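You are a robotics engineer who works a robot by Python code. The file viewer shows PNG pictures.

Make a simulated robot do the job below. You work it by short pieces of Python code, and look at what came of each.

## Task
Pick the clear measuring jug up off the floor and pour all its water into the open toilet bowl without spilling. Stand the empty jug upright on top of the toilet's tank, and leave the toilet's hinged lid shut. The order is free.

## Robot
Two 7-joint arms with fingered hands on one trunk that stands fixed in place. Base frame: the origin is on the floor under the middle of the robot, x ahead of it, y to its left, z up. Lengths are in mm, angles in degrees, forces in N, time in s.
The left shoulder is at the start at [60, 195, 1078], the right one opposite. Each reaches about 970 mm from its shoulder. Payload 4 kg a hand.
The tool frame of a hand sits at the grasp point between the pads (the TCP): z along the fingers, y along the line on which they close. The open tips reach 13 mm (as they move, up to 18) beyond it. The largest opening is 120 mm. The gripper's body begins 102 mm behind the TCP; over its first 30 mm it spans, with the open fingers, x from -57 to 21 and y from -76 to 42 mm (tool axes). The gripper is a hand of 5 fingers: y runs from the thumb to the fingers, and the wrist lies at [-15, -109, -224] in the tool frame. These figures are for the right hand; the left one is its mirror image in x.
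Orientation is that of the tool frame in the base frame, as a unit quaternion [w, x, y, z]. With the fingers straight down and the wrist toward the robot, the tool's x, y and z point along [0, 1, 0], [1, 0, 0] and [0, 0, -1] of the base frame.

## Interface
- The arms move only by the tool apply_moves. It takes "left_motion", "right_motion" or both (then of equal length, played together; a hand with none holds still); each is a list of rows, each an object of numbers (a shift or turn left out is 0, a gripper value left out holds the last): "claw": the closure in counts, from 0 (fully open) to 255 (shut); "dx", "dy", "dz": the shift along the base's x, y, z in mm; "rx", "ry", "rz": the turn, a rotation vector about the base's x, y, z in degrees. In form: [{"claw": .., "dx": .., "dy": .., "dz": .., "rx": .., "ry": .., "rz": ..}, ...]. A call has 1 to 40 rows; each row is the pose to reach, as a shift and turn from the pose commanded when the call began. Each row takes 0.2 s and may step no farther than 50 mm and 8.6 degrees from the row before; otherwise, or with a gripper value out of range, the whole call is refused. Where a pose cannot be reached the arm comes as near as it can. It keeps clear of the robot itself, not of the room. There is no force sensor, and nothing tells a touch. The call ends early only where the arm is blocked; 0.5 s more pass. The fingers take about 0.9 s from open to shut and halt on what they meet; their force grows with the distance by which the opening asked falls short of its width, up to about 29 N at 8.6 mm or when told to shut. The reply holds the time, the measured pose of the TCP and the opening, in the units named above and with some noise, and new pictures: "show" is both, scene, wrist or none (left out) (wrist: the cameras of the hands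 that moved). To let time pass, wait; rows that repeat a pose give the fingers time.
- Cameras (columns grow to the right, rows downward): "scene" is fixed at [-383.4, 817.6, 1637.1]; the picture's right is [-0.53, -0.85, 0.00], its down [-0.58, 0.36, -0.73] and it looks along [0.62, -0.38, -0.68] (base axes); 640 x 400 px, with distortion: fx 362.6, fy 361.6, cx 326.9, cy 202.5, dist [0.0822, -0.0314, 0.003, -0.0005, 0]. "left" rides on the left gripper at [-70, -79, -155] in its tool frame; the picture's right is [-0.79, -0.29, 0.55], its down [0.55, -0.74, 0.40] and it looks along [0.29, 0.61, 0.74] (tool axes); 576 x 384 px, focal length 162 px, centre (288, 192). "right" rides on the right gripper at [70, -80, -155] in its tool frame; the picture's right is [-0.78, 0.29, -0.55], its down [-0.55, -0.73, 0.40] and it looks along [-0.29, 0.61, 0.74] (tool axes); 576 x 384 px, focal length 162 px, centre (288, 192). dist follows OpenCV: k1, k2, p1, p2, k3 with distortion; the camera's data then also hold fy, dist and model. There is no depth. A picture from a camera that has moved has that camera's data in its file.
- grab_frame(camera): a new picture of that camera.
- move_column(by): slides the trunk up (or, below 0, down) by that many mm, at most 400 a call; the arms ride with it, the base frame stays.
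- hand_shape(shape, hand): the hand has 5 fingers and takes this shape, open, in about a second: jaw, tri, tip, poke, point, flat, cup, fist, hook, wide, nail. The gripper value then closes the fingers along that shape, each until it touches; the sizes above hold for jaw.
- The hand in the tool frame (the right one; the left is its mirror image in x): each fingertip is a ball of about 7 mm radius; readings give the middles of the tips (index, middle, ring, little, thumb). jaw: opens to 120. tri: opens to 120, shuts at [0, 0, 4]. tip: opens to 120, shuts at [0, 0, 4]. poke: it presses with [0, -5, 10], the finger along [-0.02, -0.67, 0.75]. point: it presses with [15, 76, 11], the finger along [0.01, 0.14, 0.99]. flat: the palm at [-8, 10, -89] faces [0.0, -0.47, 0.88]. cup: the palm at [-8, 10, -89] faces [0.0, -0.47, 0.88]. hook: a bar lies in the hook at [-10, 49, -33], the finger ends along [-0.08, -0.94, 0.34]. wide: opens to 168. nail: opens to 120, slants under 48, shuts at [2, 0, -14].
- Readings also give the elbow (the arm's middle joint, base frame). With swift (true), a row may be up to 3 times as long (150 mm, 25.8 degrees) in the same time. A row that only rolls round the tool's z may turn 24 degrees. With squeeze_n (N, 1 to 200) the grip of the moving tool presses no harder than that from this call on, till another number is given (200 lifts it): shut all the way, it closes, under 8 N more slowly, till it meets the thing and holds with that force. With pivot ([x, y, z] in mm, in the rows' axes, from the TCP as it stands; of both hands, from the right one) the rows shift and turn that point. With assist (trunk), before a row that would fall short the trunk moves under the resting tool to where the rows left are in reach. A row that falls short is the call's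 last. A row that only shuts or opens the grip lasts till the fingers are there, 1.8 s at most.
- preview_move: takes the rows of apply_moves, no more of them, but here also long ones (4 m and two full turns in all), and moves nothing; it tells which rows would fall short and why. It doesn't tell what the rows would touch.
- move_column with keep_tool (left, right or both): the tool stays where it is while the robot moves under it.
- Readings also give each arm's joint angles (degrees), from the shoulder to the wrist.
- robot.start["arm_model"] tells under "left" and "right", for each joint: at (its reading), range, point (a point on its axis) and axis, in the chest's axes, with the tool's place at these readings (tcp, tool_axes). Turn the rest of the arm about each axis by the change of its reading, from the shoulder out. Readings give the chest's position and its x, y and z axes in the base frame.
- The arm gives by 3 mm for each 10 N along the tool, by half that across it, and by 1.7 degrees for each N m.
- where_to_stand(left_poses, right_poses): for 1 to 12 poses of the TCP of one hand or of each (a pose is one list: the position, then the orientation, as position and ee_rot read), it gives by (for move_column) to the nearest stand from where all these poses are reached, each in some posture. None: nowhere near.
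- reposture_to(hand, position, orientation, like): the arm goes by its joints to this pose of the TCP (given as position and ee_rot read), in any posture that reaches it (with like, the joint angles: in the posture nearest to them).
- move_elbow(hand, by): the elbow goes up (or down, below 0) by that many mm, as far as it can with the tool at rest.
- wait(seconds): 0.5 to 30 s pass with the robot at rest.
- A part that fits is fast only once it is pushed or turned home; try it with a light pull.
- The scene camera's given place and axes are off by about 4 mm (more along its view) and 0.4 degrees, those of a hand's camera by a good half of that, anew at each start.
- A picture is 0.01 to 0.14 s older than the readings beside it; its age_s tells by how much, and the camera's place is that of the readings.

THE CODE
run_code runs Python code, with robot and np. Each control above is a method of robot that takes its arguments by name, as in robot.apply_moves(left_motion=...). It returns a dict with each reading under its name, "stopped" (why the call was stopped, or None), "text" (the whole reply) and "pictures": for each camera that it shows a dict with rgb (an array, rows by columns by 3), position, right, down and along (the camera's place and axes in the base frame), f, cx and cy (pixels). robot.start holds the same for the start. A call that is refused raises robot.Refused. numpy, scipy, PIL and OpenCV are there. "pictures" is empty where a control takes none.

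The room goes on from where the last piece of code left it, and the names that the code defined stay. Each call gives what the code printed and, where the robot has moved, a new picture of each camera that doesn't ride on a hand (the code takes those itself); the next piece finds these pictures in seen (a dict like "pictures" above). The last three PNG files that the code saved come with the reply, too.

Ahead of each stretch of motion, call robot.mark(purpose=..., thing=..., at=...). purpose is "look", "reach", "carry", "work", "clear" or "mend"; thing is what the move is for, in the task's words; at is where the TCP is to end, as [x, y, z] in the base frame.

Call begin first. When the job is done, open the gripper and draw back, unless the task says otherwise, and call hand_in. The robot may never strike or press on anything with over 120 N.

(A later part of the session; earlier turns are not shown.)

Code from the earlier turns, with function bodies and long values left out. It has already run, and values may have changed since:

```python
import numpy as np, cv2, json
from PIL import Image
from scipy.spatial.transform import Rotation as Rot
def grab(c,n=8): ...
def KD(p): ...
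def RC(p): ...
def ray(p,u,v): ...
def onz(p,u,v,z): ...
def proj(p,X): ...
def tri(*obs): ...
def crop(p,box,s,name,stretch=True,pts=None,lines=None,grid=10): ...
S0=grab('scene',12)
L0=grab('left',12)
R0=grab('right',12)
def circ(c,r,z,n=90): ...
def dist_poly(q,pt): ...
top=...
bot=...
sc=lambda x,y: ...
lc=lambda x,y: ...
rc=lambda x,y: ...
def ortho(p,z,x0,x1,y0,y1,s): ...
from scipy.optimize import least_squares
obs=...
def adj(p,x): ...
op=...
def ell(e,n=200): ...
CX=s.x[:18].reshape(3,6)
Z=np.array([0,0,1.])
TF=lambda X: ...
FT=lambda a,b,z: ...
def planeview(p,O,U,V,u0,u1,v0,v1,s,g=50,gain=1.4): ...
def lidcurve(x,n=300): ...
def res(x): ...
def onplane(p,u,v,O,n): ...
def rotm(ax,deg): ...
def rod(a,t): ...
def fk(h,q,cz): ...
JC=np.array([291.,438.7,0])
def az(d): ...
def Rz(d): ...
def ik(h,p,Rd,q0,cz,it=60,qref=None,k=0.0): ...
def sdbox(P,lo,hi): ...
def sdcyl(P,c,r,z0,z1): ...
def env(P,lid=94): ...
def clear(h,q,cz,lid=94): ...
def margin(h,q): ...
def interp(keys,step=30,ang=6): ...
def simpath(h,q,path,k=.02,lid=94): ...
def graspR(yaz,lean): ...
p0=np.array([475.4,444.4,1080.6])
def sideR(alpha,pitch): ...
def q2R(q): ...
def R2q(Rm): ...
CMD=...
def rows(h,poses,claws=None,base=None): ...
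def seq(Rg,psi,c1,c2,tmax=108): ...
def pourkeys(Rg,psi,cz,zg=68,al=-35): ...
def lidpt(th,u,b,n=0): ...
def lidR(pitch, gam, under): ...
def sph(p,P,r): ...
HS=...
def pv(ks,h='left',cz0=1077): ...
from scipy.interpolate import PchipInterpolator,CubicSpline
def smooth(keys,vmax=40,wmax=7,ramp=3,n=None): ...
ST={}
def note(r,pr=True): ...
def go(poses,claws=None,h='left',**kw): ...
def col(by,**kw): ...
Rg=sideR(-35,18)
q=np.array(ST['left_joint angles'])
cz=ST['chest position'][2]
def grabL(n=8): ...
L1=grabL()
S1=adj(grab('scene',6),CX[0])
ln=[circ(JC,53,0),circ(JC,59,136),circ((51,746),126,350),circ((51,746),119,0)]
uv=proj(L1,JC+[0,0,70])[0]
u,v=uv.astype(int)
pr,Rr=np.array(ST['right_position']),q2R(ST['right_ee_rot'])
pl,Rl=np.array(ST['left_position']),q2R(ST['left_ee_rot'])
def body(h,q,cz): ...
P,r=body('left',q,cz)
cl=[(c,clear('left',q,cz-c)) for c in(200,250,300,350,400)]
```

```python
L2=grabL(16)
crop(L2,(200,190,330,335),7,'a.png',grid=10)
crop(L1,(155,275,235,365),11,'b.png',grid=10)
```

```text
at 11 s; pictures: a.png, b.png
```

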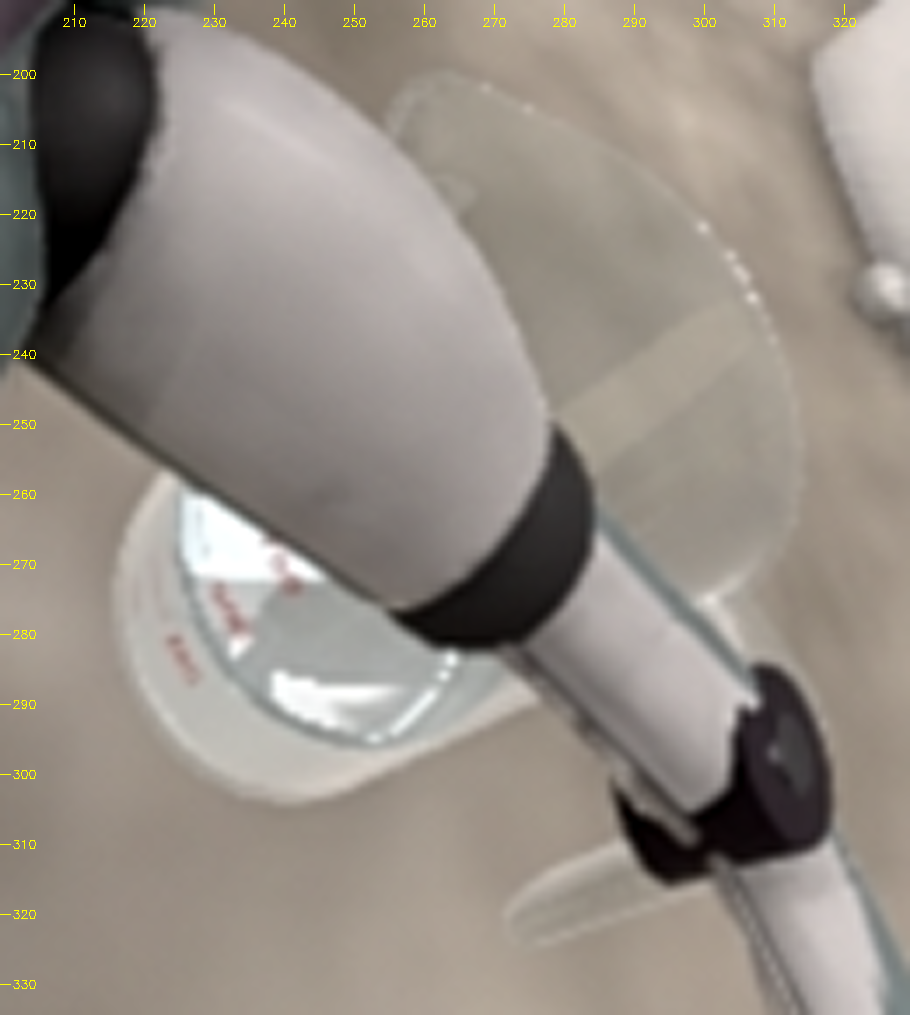

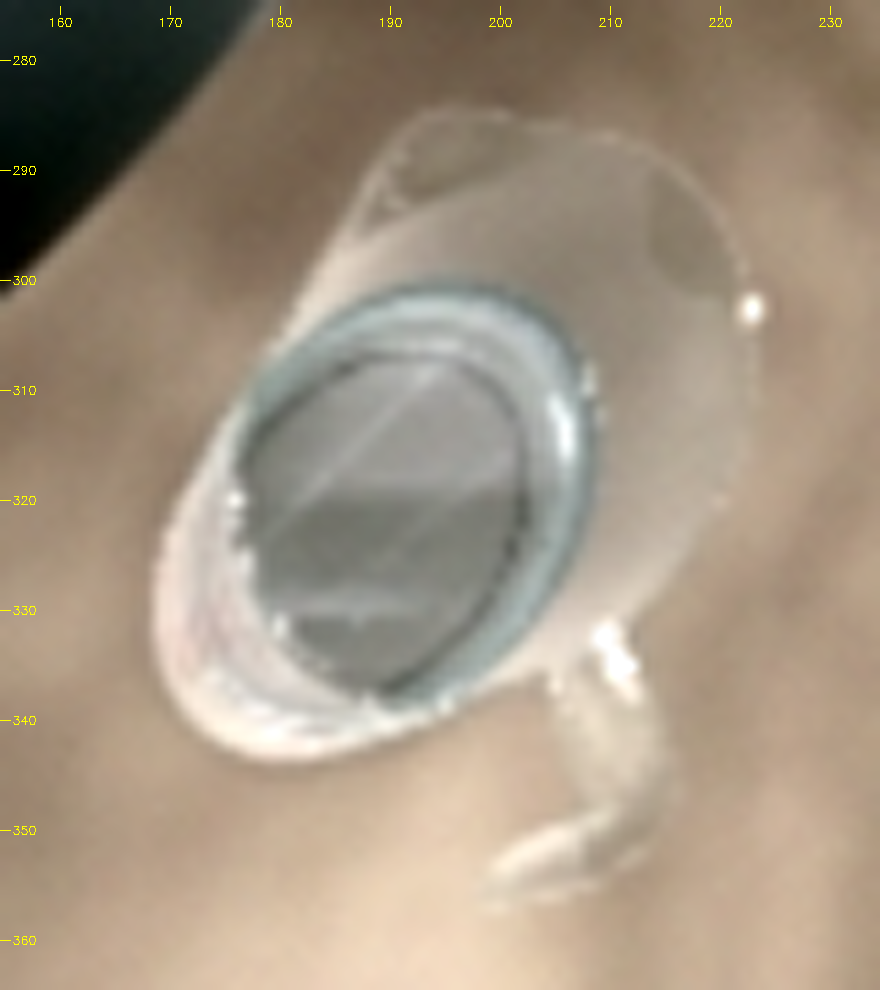

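```python
c2=lambda x,y:(200+x/7-.5,190+y/7-.5);c1=lambda x,y:(155+x/11-.5,275+y/11-.5)
def adjc(p,x):
    q=dict(p);C=RC(p);Rm=C.T@Rot.from_rotvec(np.radians(x[:3])).as_matrix()@C
    for k in['right','down','along']: q[k]=Rm@np.array(p[k])
    q['position']=np.array(p['position'])+C.T@x[3:6];return q
TOP={0:top[0][1],1:top[1][1],2:top[2][1],3:[c1(*t) for t in[(690,180),(740,260),(760,370),(725,490),(660,585),(550,670),(445,706),(372,702),(280,622),(246,560),(236,500)]],4:[c2(*t) for t in[(703,227),(752,297),(790,380),(803,450),(795,520),(755,580),(710,600)]]}
BOT={0:bot[0][1],2:bot[1][1],3:[c1(*t) for t in[(153,600),(165,690),(220,750),(290,763),(360,748)]],4:[c2(*t) for t in[(165,478),(125,530),(112,610),(135,700),(200,775),(290,803)]]}
obs2={k:list(v) for k,v in obs.items()}
obs2['bolt'].append((4,c2(885,293)));obs2['flush'].append((3,(342,134.5)));obs2['roll'].append((3,(400.5,228.5)))
obs2['pl'].append((3,(177.5,126)))
obs2['hb']=[(3,c1(488,890)),(4,c2(515,925))]
obs2['sp']=[(3,c1(440,106)),(4,c2(420,72)),(2,(25,272.5)),(1,(394.3,307))]
names=list(obs2);raw=[S0,L0,R0,L1,L2]
def mk(x): return [adjc(S0,x[0:6]),adjc(L0,x[6:12]),adjc(R0,x[12:18]),adjc(L1,x[6:12]),adjc(L2,x[6:12])]
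X0=np.array([tri(*[(raw[i],*uv) for i,uv in obs2[n]])[0] for n in names])
def res(x):
    cs=mk(x);o=[];e=x[18:24];j=x[24:29];X=x[29:].reshape(-1,3)
    for n,Xi in zip(names,X):
        for i,uv in obs2[n]: o+=list((proj(cs[i],Xi)[0]-uv)/0.8)
    for i in range(3):
        q=proj(cs[i],ell(e)); o+=[dist_poly(q,np.array(t))/1. for t in op[i]]
    for i,pts in TOP.items():
        q=proj(cs[i],circ(j[:2],j[3],j[4]));o+=[dist_poly(q,np.array(t))/.6 for t in pts]
    for i,pts in BOT.items():
        q=proj(cs[i],circ(j[:2],j[2],1));o+=[dist_poly(q,np.array(t))/.6 for t in pts]
    for i,k in enumerate([1,.6,.6]):
        o+=list(x[6*i:6*i+3]/(.3*k))+list(x[6*i+3:6*i+6]/(3.5*k))
    return np.array(o)
s=least_squares(res,np.r_[np.zeros(18),[554,105,398,152,110,45],[291,439,52,59,138],X0.ravel()],loss='soft_l1',max_nfev=40)
print(s.x[:18].reshape(3,6).round(2),s.x[18:24].round(1),s.x[24:29].round(1));D=dict(zip(names,s.x[29:].reshape(-1,3)));print({k:v.round().tolist() for k,v in D.items()});print(np.sqrt(np.mean(s.fun**2)),np.abs(s.fun).max())
CM=s.x[:18].reshape(3,6);j=s.x[24:29]
for k in('hb','sp'):d=D[k][:2]-j[:2];print(k,np.degrees(np.arctan2(d[1],d[0])),np.linalg.norm(d))
ln=[circ(j[:2],j[2],1),circ(j[:2],j[3],j[4])]
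crop(adjc(L2,CM[1]),(200,190,330,335),7,'a.png',lines=ln)
crop(adjc(L1,CM[1]),(155,275,235,365),11,'b.png',lines=ln)
```

```text
[[-0.   -0.2   0.03  0.13 -0.91  2.93]
 [-0.08  0.03  0.04 -1.2   0.23 -0.23]
 [-0.3   0.09 -0.03  1.28  0.82 -0.04]] [551.8 104.8 403.  151.3 109.9  45.3] [290.2 435.8  50.9  58.6 143.9]
{'roll': [1044.0, 33.0, 504.0], 'flush': [673.0, 539.0, 670.0], 'button': [215.0, 61.0, 262.0], 'green': [215.0, -60.0, 258.0], 'bolt': [626.0, 334.0, 7.0], 'hl': [662.0, 360.0, 416.0], 'pl': [392.0, 850.0, 426.0], 'drain': [1173.0, -961.0, 29.0], 'post': [920.0, -579.0, 125.0], 'hb': [262.0, 347.0, 31.0], 'sp': [308.0, 507.0, 142.0]}
0.5552024165034637 2.828813755041395
hb -107.84458274018553 93.42005684339347
sp 76.25806254325977 73.46666542814226
at 11 s; pictures: a.png, b.png
```

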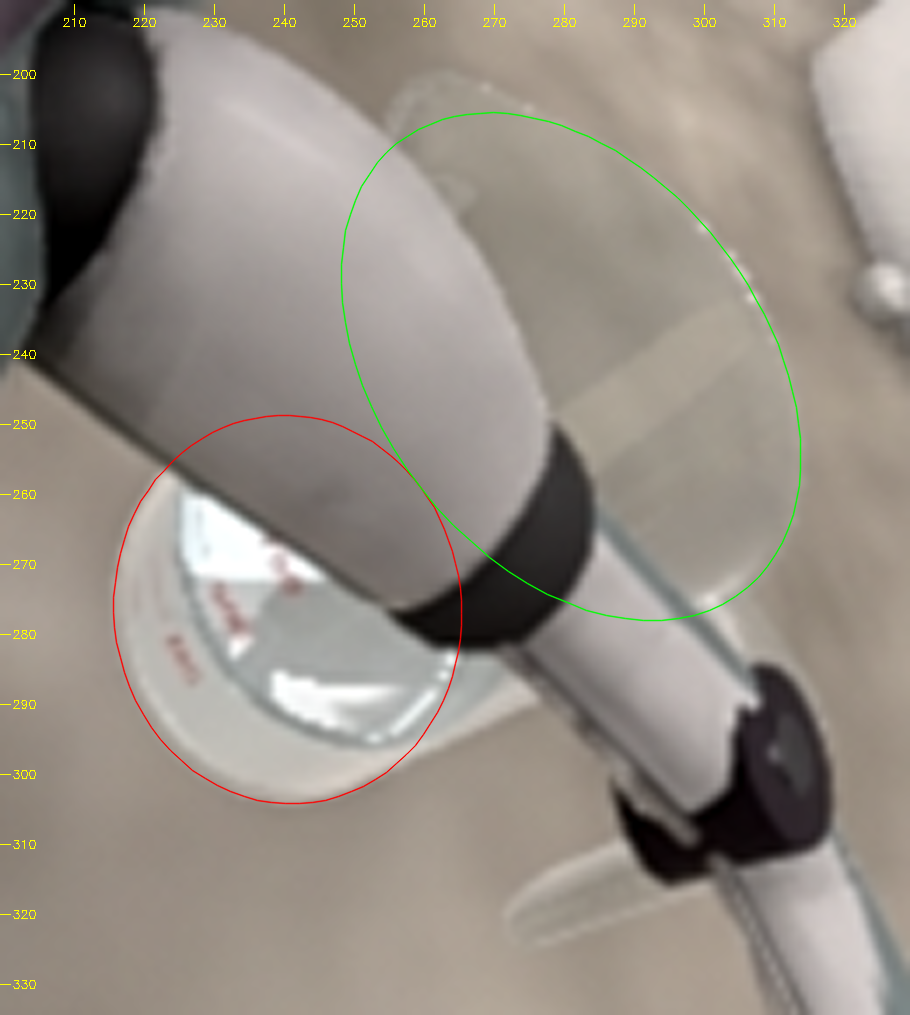

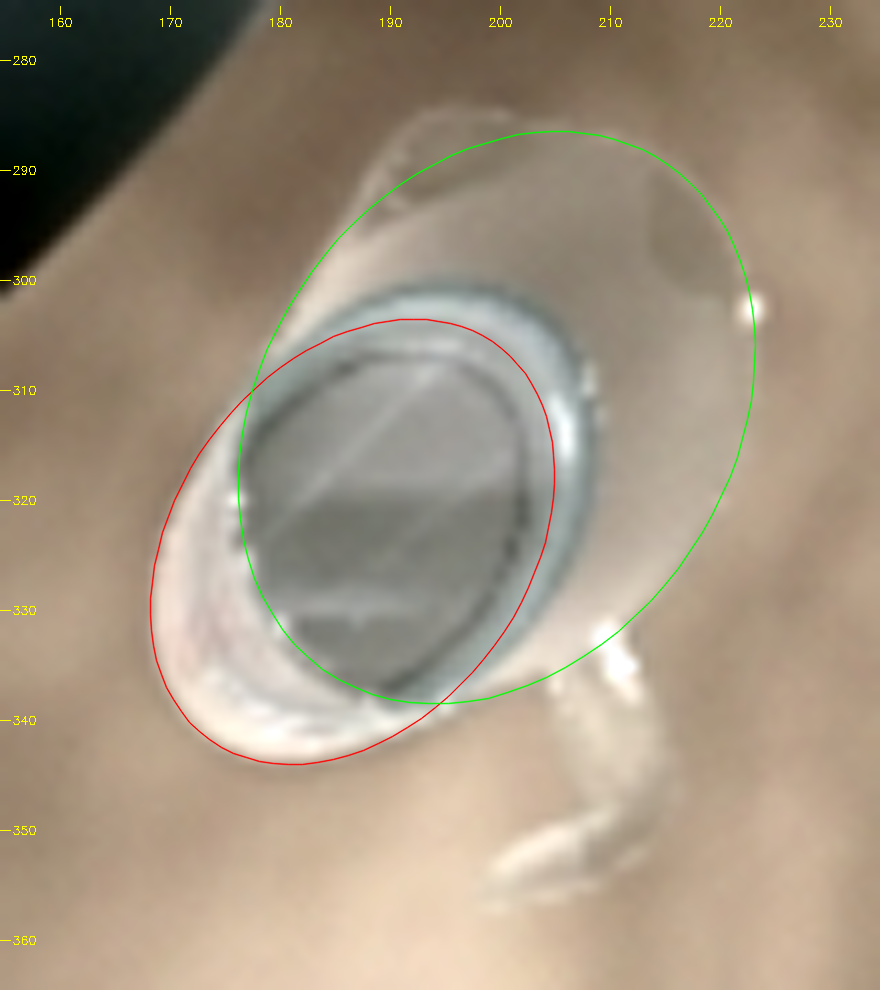

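```python
JC=np.array([290.2,435.8,0]);SPAZ=76.;JH=144.;JR0=51.;JR1=58.6
hf,hy=az(-35),az(55)
pg=JC-3*hy+1*hf+[0,0,68]
path=smooth([CMD['left'],(JC-7*hy-22*hf+[0,0,160],Rg),(JC-4*hy-18*hf+[0,0,100],Rg),(pg,Rg)],vmax=24,ramp=2.5)
q=np.array(ST['left_joint angles']);cz=ST['chest position'][2]
print(len(path),robot.preview_move(left_motion=rows('left',path))['text'])
sp=simpath('left',q,[(p,Rm,cz) for p,Rm in path],k=.1);print(sp)
if sp[2][0]>=20:
    r=go(path)
    L3=adjc(grabL(10),CM[1]);S3=adjc(grab('scene',6),CM[0])
    ln=[circ(JC,JR0,1),circ(JC,JR1,JH)]
    crop(L3,(150,90,450,384),3,'a.png',lines=ln,grid=20)
    crop(S3,(270,300,380,400),9,'c.png',grid=20)
    print(clear('left',np.array(ST['left_joint angles']),ST['chest position'][2]))
```

```text
9 every row is in reach
left fingertips at the last pose, as now bent (base frame): [[331.0, 512.0, 77.0], [326.0, 515.0, 62.0], [320.0, 521.0, 47.0], [300.0, 534.0, 35.0], [222.0, 366.0, 73.0]]
(array([ 85.76022491,  98.90912241,  -9.37975176,  60.07713559,
       101.53622832,  82.08455866, -98.82516992]), 0, (21, 'bin'), (19, 2))
stopped None | {'time_s': 13.1, 'left_position': [287.4, 433.2, 68.8], 'left_ee_rot': [0.561, 0.243, 0.771, -0.179], 'left_grip_width': 167.9, 'left_shape': 'wide', 'left_fingertips': [[-5.9, 90.4, -12.6], [10.6, 90.9, -13.4], [28.0, 93.0, -17.2], [46.2, 90.8, -35.6], [0.1, -91.7, -16.5]], 'left_joint angles': [77.8, 100.1, -21.6, 61.5, 114.7, 89.8, -96.7], 'left_elbow': [118.7, 478.4, 473.9], 'right_position': [529.6, -7.7, 735.4], 'chest position': [0.6, -0.1, 678.0]}
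(35, 'bin')
at 13 s; pictures: scene, a.png, c.png
```

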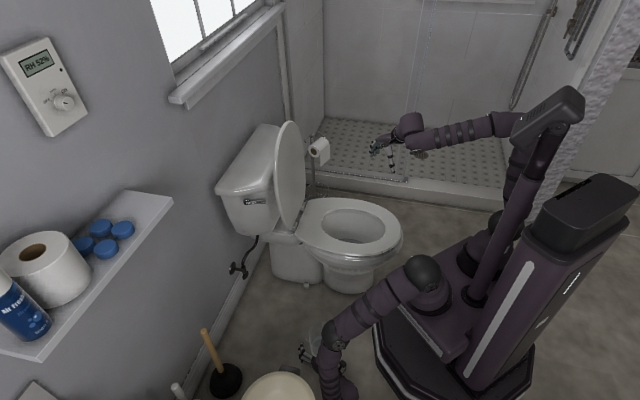

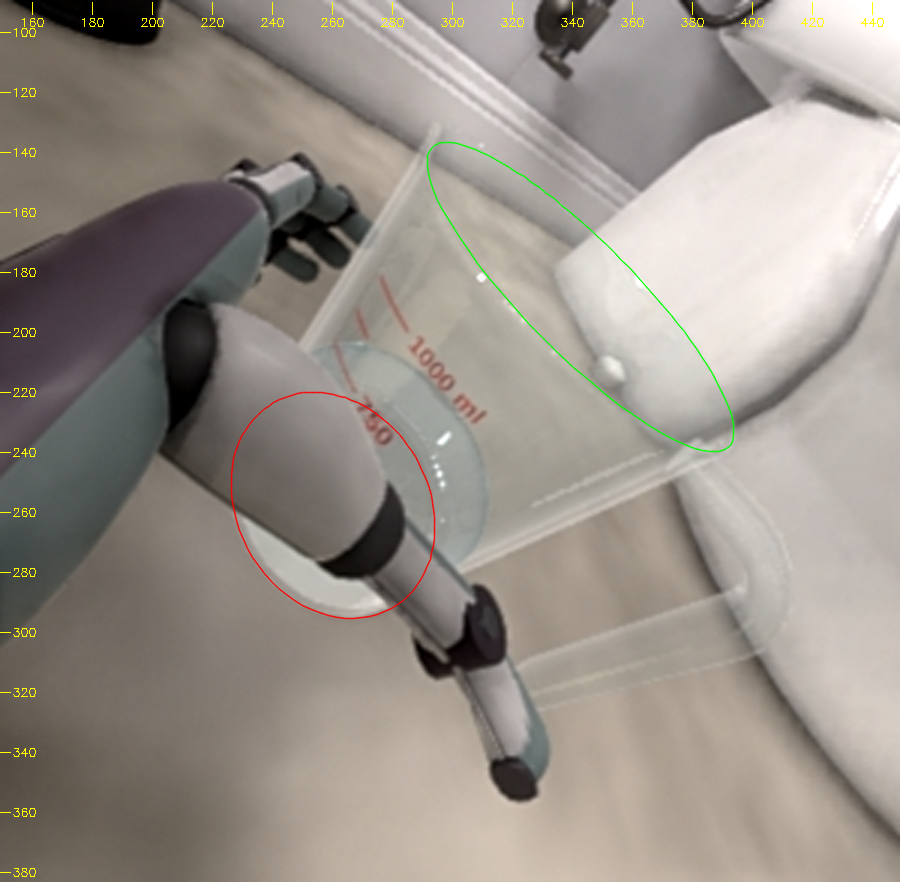

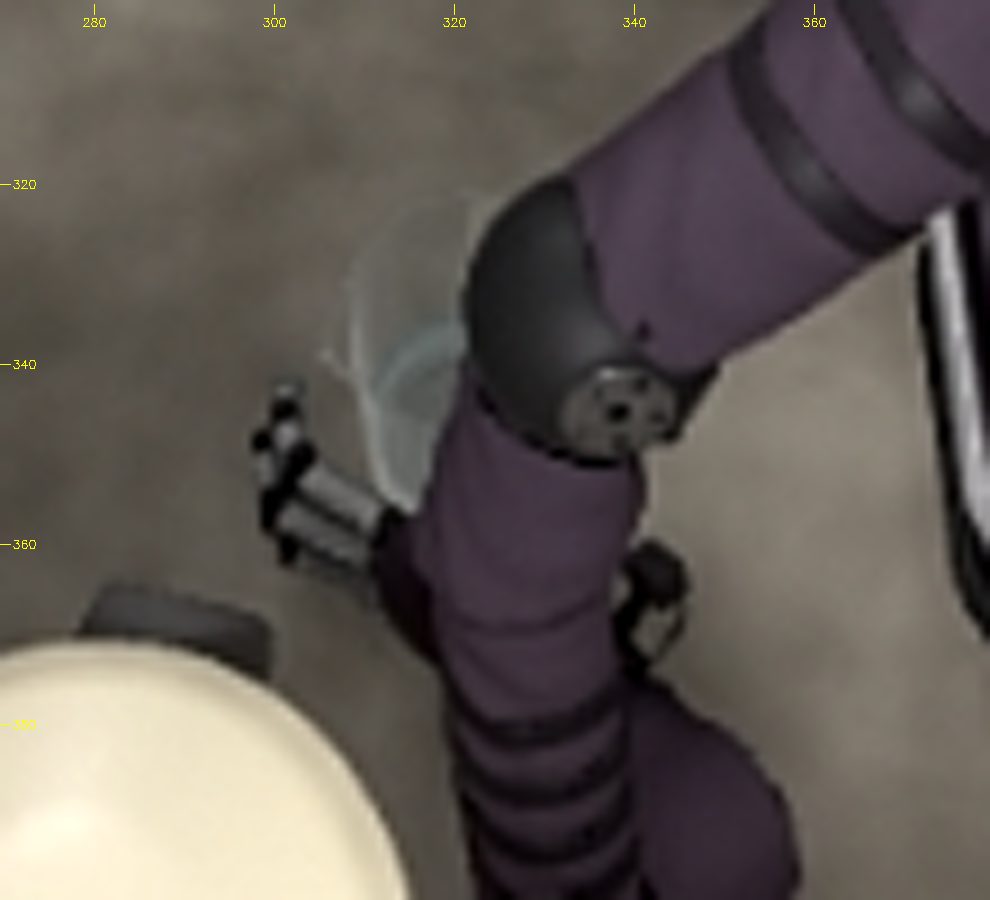

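```python
r=go([(pg,Rg)]*5,claws=[40,70,90,110,255])
L4=adjc(grabL(10),CM[1]);S4=adjc(grab('scene',6),CM[0])
crop(L4,(150,90,450,384),3,'a.png',lines=ln,grid=20)
crop(S4,(270,300,380,400),9,'c.png',grid=20)
```

```text
stopped None | {'time_s': 15.4, 'left_position': [287.1, 433.5, 68.7], 'left_ee_rot': [0.56, 0.243, 0.772, -0.177], 'left_grip_width': 107.2, 'left_shape': 'wide', 'left_fingertips': [[-5.6, 64.2, 4.2], [10.8, 64.0, 3.4], [27.3, 63.3, -0.5], [42.7, 56.7, -14.7], [0.3, -57.2, 3.8]], 'left_joint angles': [77.8, 100.1, -21.6, 61.5, 114.8, 89.9, -97.0], 'left_elbow': [121.1, 477.8, 470.7], 'right_position': [528.2, -8.1, 736.2], 'chest position': [0.6, -0.1, 678.0]}
at 15 s; pictures: scene, a.png, c.png
```

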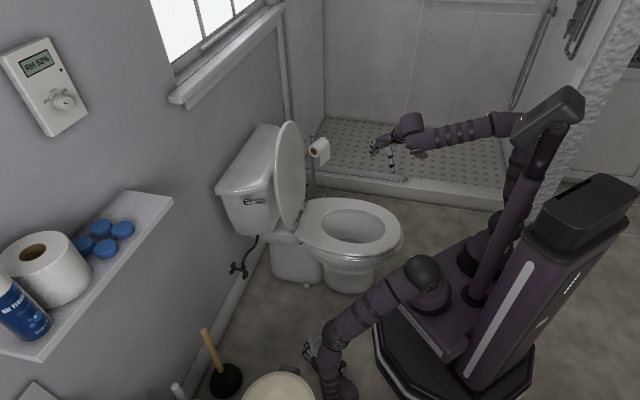

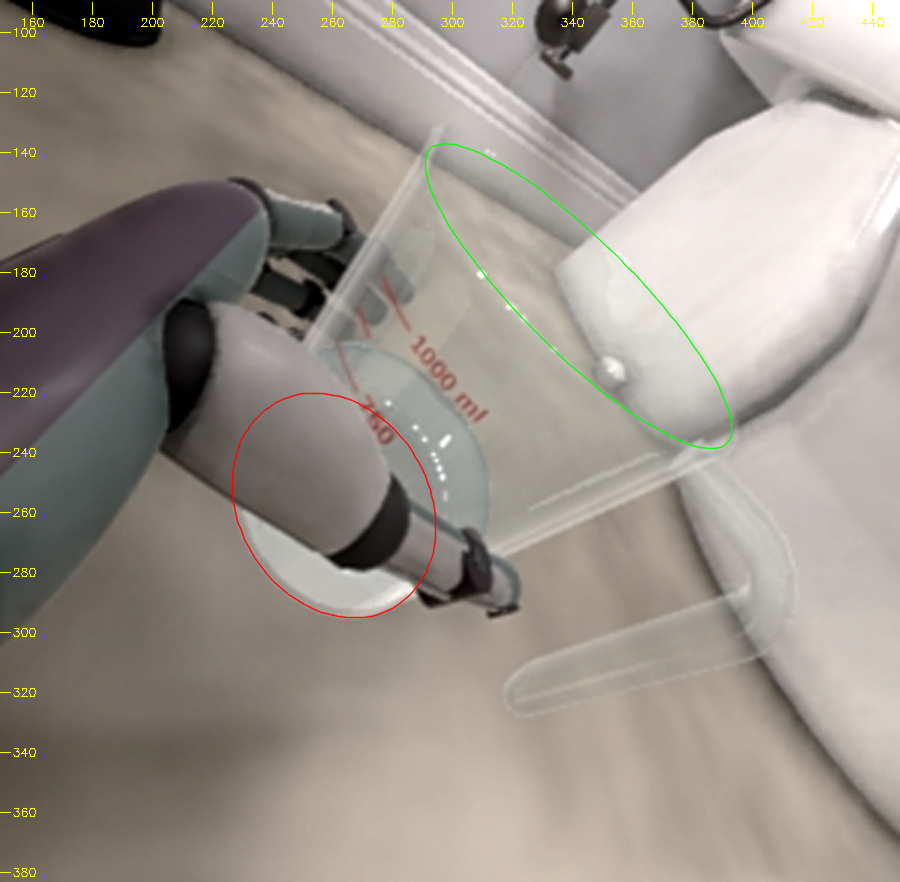

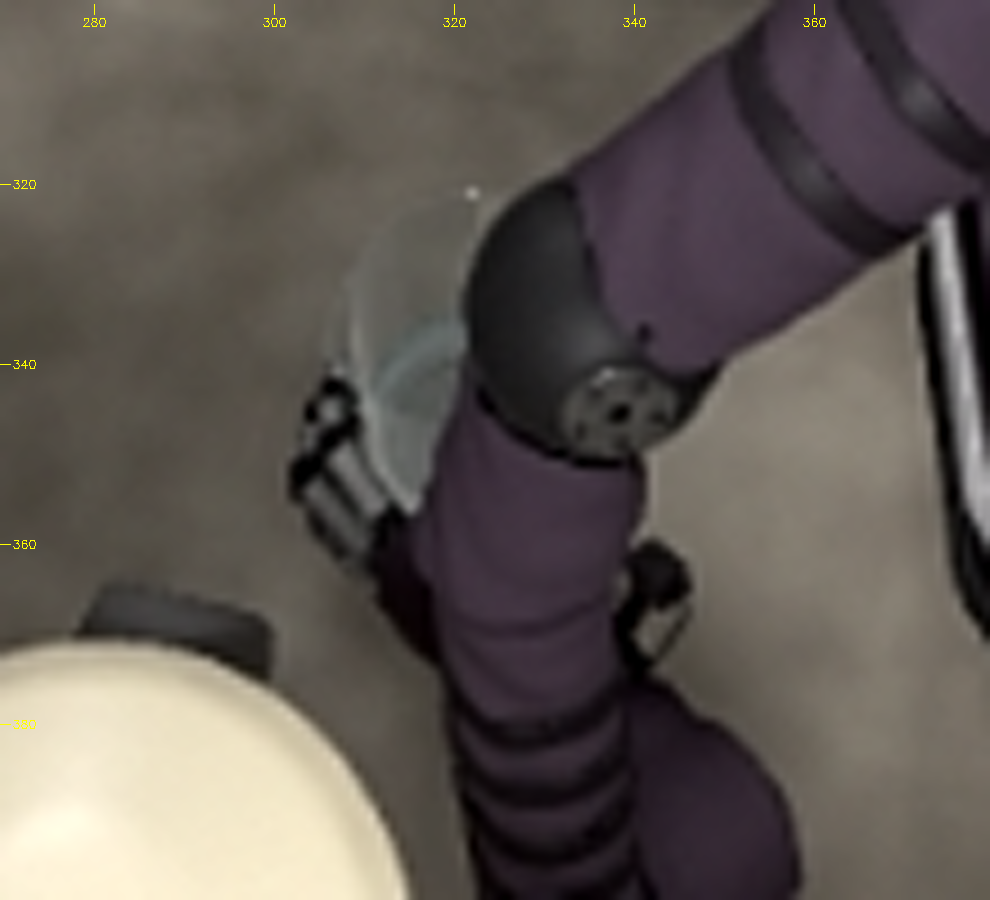

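```python
pm,Rm_=np.array(ST['left_position']),q2R(ST['left_ee_rot'])
Rjug0=Rz(SPAZ) # jug frame: x toward spout, z up, origin base centre
JT=(Rg.T@(JC-pm),Rg.T@Rjug0)
def jugpose(p,Rm): return p+Rm@JT[0],Rm@JT[1]
def jugl(p,Rm,lev=None):
    o,Rj=jugpose(p,Rm);L_=[circ((0,0),JR0,0),circ((0,0),JR1,JH),np.array([[58,0,JH],[73.5,0,JH]]),np.array([[-58,0,128],[-93,0,128],[-93,0,30]])]
    if lev:L_.append(circ((0,0),JR0-2+(JR1-JR0)*lev/JH,lev))
    return [o+l@Rj.T for l in L_]
def tool_for(pt_j,X,Rj):
    Rt=Rj@JT[1].T;return X-Rj@np.array(pt_j,float)-Rt@JT[0],Rt
FS=np.array([[x,y,z,11] for x in(-6,11,28,44) for y,z in((64,3),(74,-15),(72,-42),(50,-82))]+[[0,-57,3,9],[0,-52,-22,11],[0,-39,-59,14]],float)
def loadclear(p,Rm,lid=94):
    P=np.vstack(jugl(p,Rm)+[p+FS[:,:3]@Rm.T]);r=np.r_[np.zeros(len(P)-len(FS)),FS[:,3]];o={k:(v-r).min() for k,v in env(P,lid).items() if k!='floor'};k=min(o,key=o.get);return round(o[k]),k
def check(path,lid=94,every=3):
    q=np.array(ST['left_joint angles']);cz=ST['chest position'][2]
    for i,(p,Rm) in enumerate(path):
        q,e=ik('left',p,Rm,q,cz,k=.1)
        if i%every==0 or i==len(path)-1:print(i,p.round(),q.round(),round(e),clear('left',q,cz,lid),loadclear(p,Rm,lid))
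    print(len(path),robot.preview_move(left_motion=rows('left',path))['text'].split('left fingertips')[0])
up=lambda psi:Rz(psi-SPAZ)@Rg
path=smooth([CMD['left'],(pg+[8,-8,70],Rg),(np.array([335,400,300.]),up(68))],vmax=32,ramp=3)
check(path)
robot.mark(purpose='carry',thing='clear measuring jug',at=[490,95,500])
r=go(path)
def look(box=(150,90,450,384),s=3,lev=None):
    global Lk,Sk
    Lk=adjc(grabL(8),CM[1]);Sk=adjc(grab('scene',6),CM[0])
    p,Rm=np.array(ST['left_position']),q2R(ST['left_ee_rot'])
    crop(Lk,box,s,'a.png',lines=jugl(p,Rm,lev),grid=20)
    u,v=proj(Sk,p)[0].astype(int);crop(Sk,(max(u-70,0),max(v-60,0),u+70,min(v+60,400)),7,'c.png',grid=20)
look(lev=50)
```

```text
0 [290. 432.  75.] [ 79.  99. -20.  63. 113.  89. -98.] 0 (36, 'bin') (116, 'base')
3 [299. 424. 146.] [  80.   86.  -14.   81.  107.   88. -105.] 0 (37, 'bin') (115, 'base')
6 [314. 413. 225.] [  78.   73.  -11.   96.  102.   85. -109.] 0 (38, 'bin') (114, 'base')
9 [333. 401. 293.] [  76.   62.   -9.  107.   98.   81. -109.] 0 (42, 'bin') (116, 'base')
10 [335. 400. 300.] [  77.   61.   -9.  108.   98.   81. -109.] 0 (43, 'bin') (115, 'bowl')
11 every row is in reach

stopped None | {'time_s': 18.2, 'left_position': [333.9, 397.1, 299.4], 'left_ee_rot': [0.545, 0.296, 0.754, -0.217], 'left_grip_width': 107.1, 'left_shape': 'wide', 'left_fingertips': [[-4.5, 63.4, 4.1], [12.5, 64.1, 4.4], [27.3, 63.3, -0.5], [42.7, 56.7, -14.7], [1.7, -57.2, 4.1]], 'left_joint angles': [63.2, 63.6, -23.6, 108.7, 106.6, 92.3, -106.6], 'left_elbow': [193.2, 523.7, 692.8], 'right_position': [528.5, -8.1, 736.0], 'chest position': [0.9, -0.0, 678.6]}
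at 18 s; pictures: scene, a.png, c.png
```

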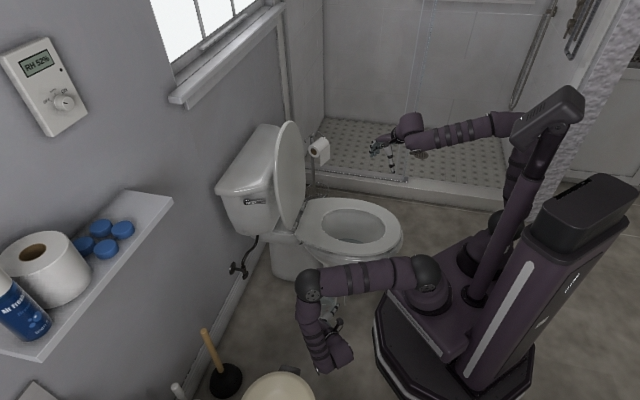

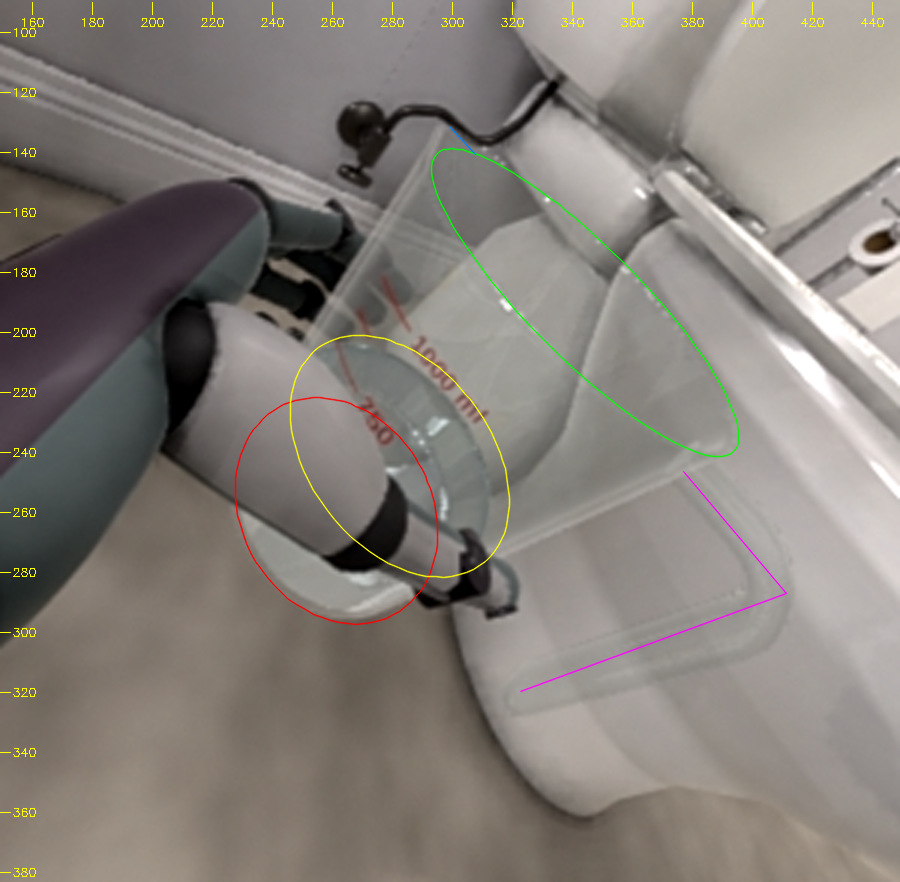

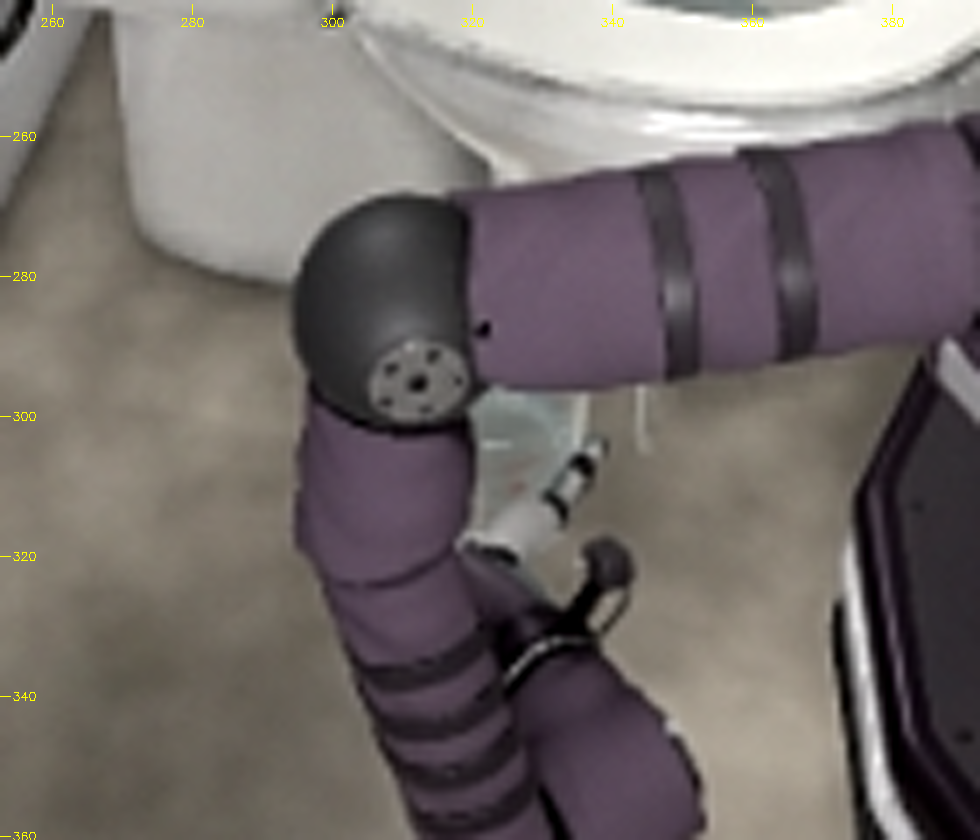

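```python
BC=np.array([552,105,0.]);PSI=20.;LIP=[73.5,0,JH]
def RJ(psi,t): return Rz(psi)@rotm([0,1,0],t)
lipz=PchipInterpolator([0,42,60,75,90,115],[590,545,505,480,468,465]);lipd=PchipInterpolator([0,42,60,75,90,115],[-40,-32,-30,-28,-22,-12])
def pourpose(t,psi=PSI): return tool_for(LIP,BC+az(psi)*lipd(t)+Z*lipz(t),RJ(psi,t))
carry=smooth([CMD['left'],(np.array([395,370,470.]),up(50)),(np.array([450,235,535.]),RJ(30,10)@JT[1].T),pourpose(42)],vmax=34,wmax=6,ramp=4)
pour=[pourpose(t) for t in np.linspace(45,112,18)]
check(carry+pour,every=2)
```

```text
0 [337. 400. 306.] [  64.   62.  -22.  109.  105.   91. -106.] 0 (42, 'bin') (114, 'bowl')
2 [348. 398. 348.] [  63.   54.  -20.  113.  101.   87. -104.] 0 (47, 'bin') (106, 'bowl')
4 [367. 390. 407.] [ 60.  44. -19. 117.  96.  82. -99.] 0 (92, 'bin') (95, 'bowl')
6 [391. 373. 463.] [ 54.  34. -17. 118.  90.  78. -90.] 0 (159, 'bin') (66, 'bowl')
8 [420. 334. 502.] [ 47.  28. -15. 118.  84.  73. -81.] 0 (177, 'bowl') (33, 'bowl')
10 [442. 280. 526.] [ 40.  25. -11. 119.  81.  68. -74.] 0 (139, 'bowl') (48, 'bowl')
12 [450. 219. 536.] [ 34.  25.  -8. 121.  79.  63. -64.] 0 (107, 'bowl') (52, 'bowl')
14 [447. 160. 539.] [ 28.  25.  -5. 123.  77.  57. -54.] 0 (90, 'bowl') (49, 'bowl')
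16 [436. 105. 540.] [ 23.  27.  -3. 126.  78.  53. -44.] 0 (83, 'bowl') (48, 'bowl')
18 [423.  65. 540.] [ 20.  28.  -1. 128.  78.  51. -38.] 0 (78, 'bowl') (44, 'bowl')
20 [421.  60. 541.] [ 19.  29.  -1. 127.  77.  51. -33.] 0 (75, 'bowl') (42, 'bowl')
22 [422.  60. 537.] [ 18.  31.  -1. 126.  74.  52. -23.] 0 (66, 'bowl') (34, 'bowl')
24 [426.  62. 534.] [ 17.  33.  -2. 123.  71.  54. -14.] 0 (59, 'bowl') (28, 'bowl')
26 [432.  64. 533.] [ 17.  34.  -3. 121.  68.  57.  -5.] 0 (56, 'bowl') (26, 'bowl')
28 [440.  67. 535.] [ 16.  36.  -3. 119.  66.  59.   5.] 0 (56, 'bowl') (28, 'bowl')
30 [451.  71. 540.] [ 16.  37.  -4. 116.  64.  63.  15.] 0 (59, 'bowl') (35, 'bowl')
32 [464.  75. 547.] [ 15.  38.  -4. 113.  62.  67.  25.] 0 (66, 'bowl') (46, 'bowl')
34 [477.  80. 555.] [ 15.  39.  -4. 109.  61.  71.  34.] 0 (73, 'bowl') (56, 'bowl')
36 [492.  86. 561.] [ 16.  40.  -3. 106.  60.  74.  44.] 0 (77, 'bowl') (60, 'bowl')
37 [500.  89. 564.] [ 16.  41.  -3. 104.  60.  76.  48.] 0 (79, 'bowl') (60, 'bowl')
38 every row is in reach
at 18 s; pictures: scene
```

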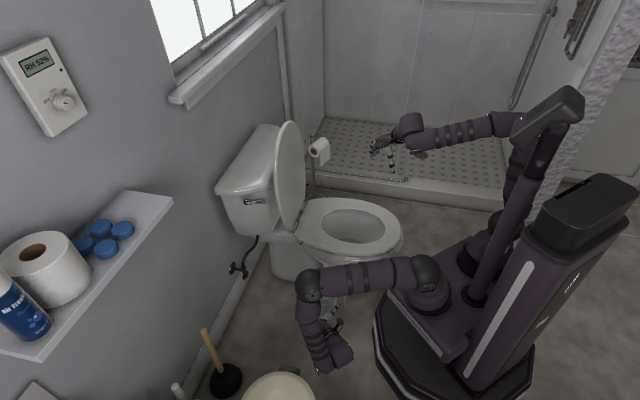

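```python
carry=smooth([CMD['left'],(np.array([390,372,482.]),up(50)),(np.array([446,235,542.]),RJ(30,10)@JT[1].T),pourpose(42)],vmax=34,wmax=6,ramp=4)
robot.mark(purpose='carry',thing='clear measuring jug',at=[float(x) for x in carry[-1][0]])
r=go(carry)
look(box=(100,40,500,384),s=2.5)
Rk=adjc(grab('right',6),CM[2])
p,Rm=np.array(ST['left_position']),q2R(ST['left_ee_rot'])
o,Rj=jugpose(p,Rm);lip=o+Rj@LIP;print(lip)
crop(Rk,(0,0,576,384),2,'b.png',lines=jugl(p,Rm)+[np.array([lip,[lip[0],lip[1],250]]),ell([552,105,403,151,110,45.3])],grid=50)
```

```text
stopped None | {'time_s': 22.8, 'left_position': [418.6, 58.2, 538.9], 'left_ee_rot': [-0.265, -0.346, -0.617, 0.655], 'left_grip_width': 106.7, 'left_shape': 'wide', 'left_fingertips': [[-5.6, 64.7, 2.6], [11.2, 64.6, 3.1], [28.0, 65.0, -0.6], [42.7, 56.7, -14.7], [0.9, -55.2, 4.4]], 'left_joint angles': [7.9, 29.1, -13.4, 128.3, 82.3, 55.9, -38.5], 'left_elbow': [259.4, 327.1, 936.9], 'right_position': [527.9, -8.2, 735.7], 'chest position': [0.2, 0.8, 678.3]}
[520.11588597  92.81032783 543.61072143]
at 23 s; pictures: scene, a.png, c.png, b.png
```

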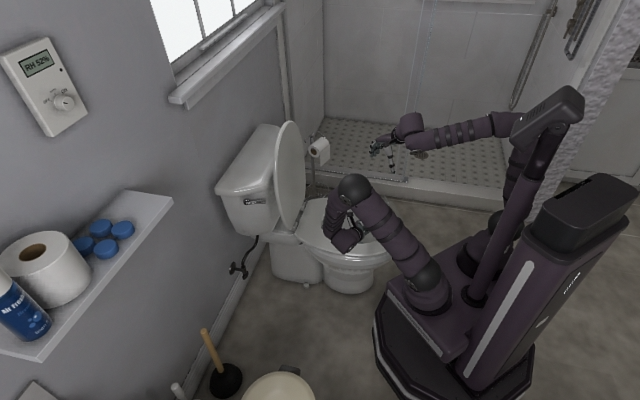

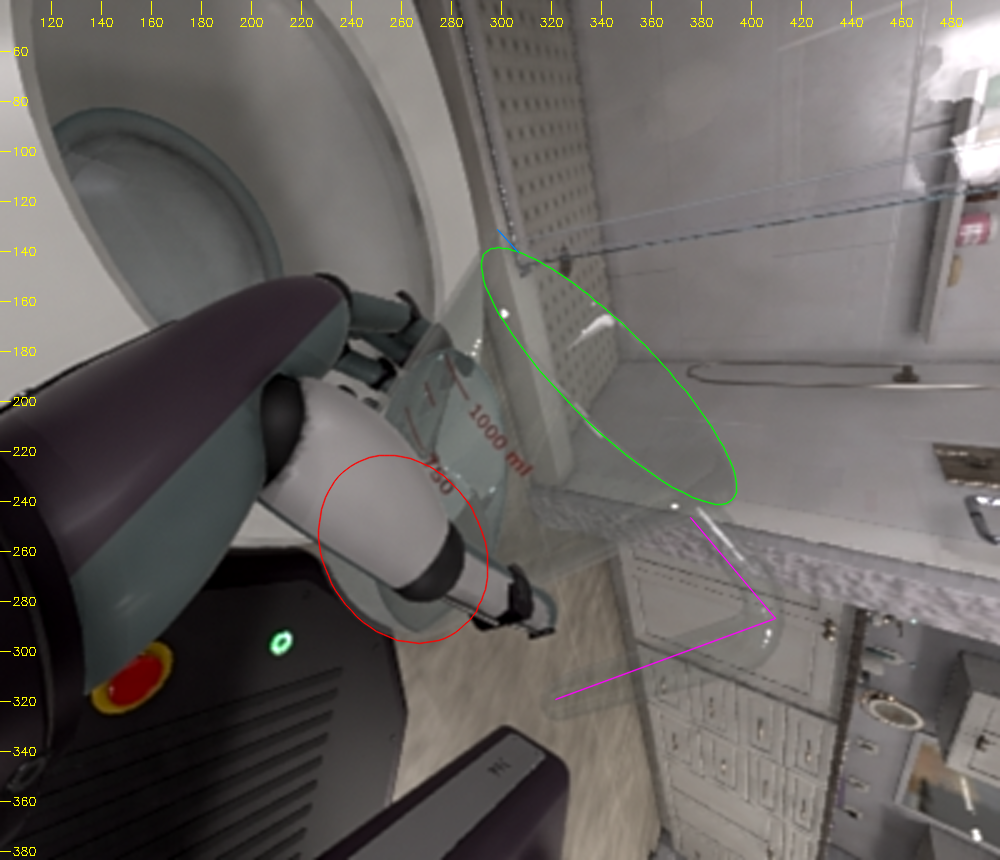

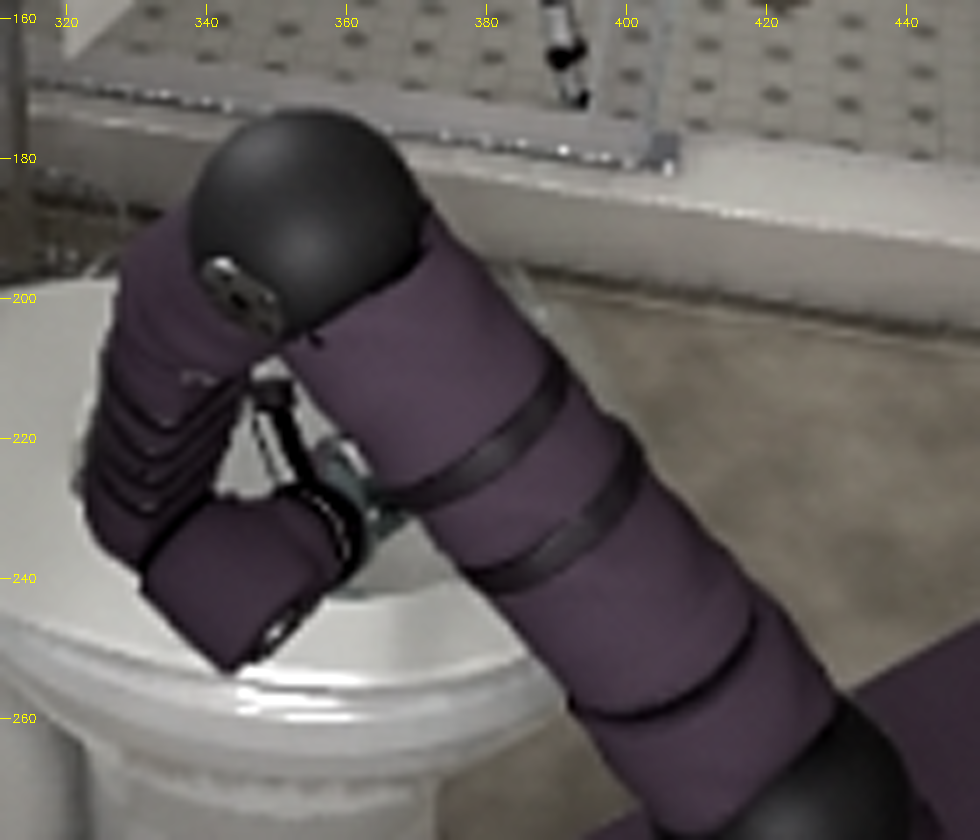

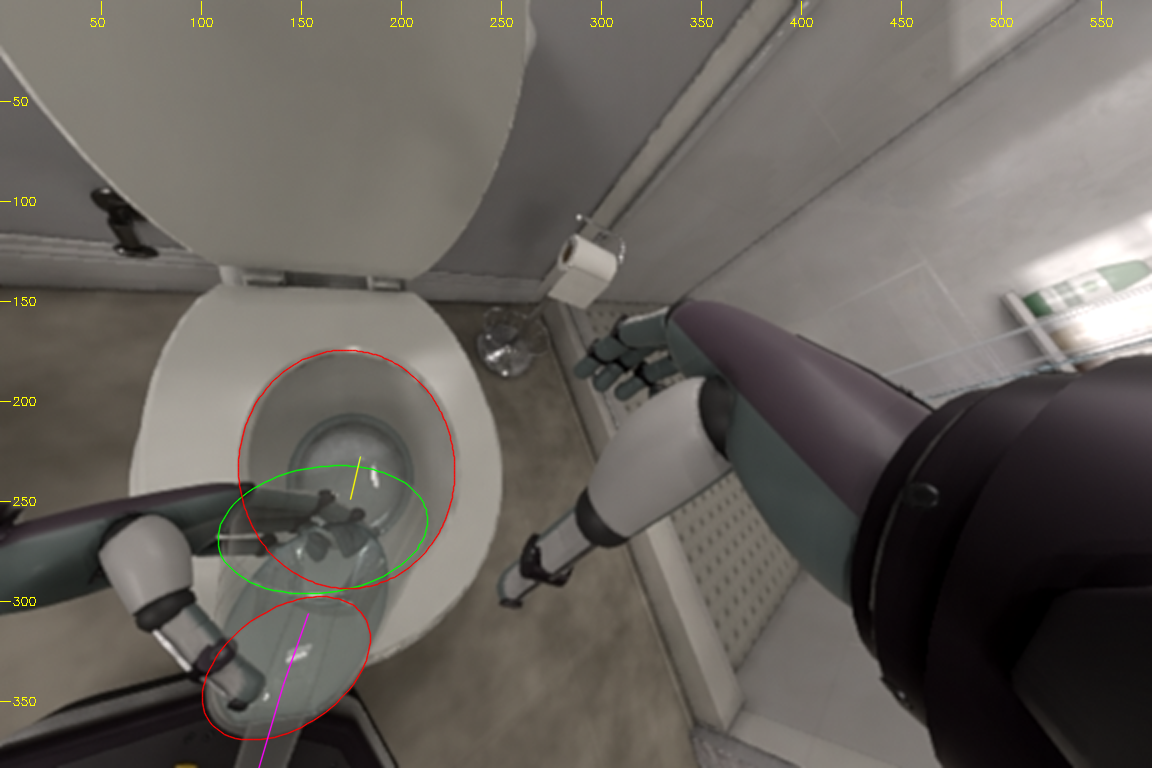

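```python
lipd=PchipInterpolator([0,42,60,75,90,115],[-40,-32,-22,-20,-16,-8])
ts=[43.5,46.5,50.5,54.5,58]+list(np.linspace(60.5,92,19))+[94.5,97.5,101,104.5,107.5,110,111.5,112]
pour=[pourpose(t) for t in ts]
print(robot.preview_move(left_motion=rows('left',pour))['text'][:100])
robot.mark(purpose='work',thing='pour the water into the toilet bowl',at=[float(x) for x in pour[-1][0]])
r=go(pour,show='both')
Image.fromarray(r['pictures']['left']['rgb']).resize((1152,768),Image.LANCZOS).save('c.png')
Rk=adjc(grab('right',4),CM[2]);Lk=adjc(grabL(4),CM[1])
crop(Rk,(0,120,300,384),3.5,'b.png',grid=50)
crop(Lk,(100,40,500,384),2.5,'a.png',grid=50)
```

```text
every row is in reach
left fingertips at the last pose, as now bent (base frame): [[494.0, 57.0, 508
stopped None | {'time_s': 29.6, 'left_position': [501.8, 89.7, 563.9], 'left_ee_rot': [0.048, 0.119, -0.519, 0.845], 'left_grip_width': 107.2, 'left_shape': 'wide', 'left_fingertips': [[-6.6, 65.0, 4.5], [11.2, 63.6, 4.1], [27.1, 63.0, 0.0], [42.7, 56.7, -14.7], [-1.3, -56.3, 5.5]], 'left_joint angles': [5.3, 42.7, -16.4, 103.4, 65.7, 82.9, 45.0], 'left_elbow': [323.5, 311.8, 887.7], 'right_position': [527.9, -8.2, 735.7], 'chest position': [1.5, 0.4, 677.6]}
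at 30 s; pictures: scene, c.png, b.png, a.png
```

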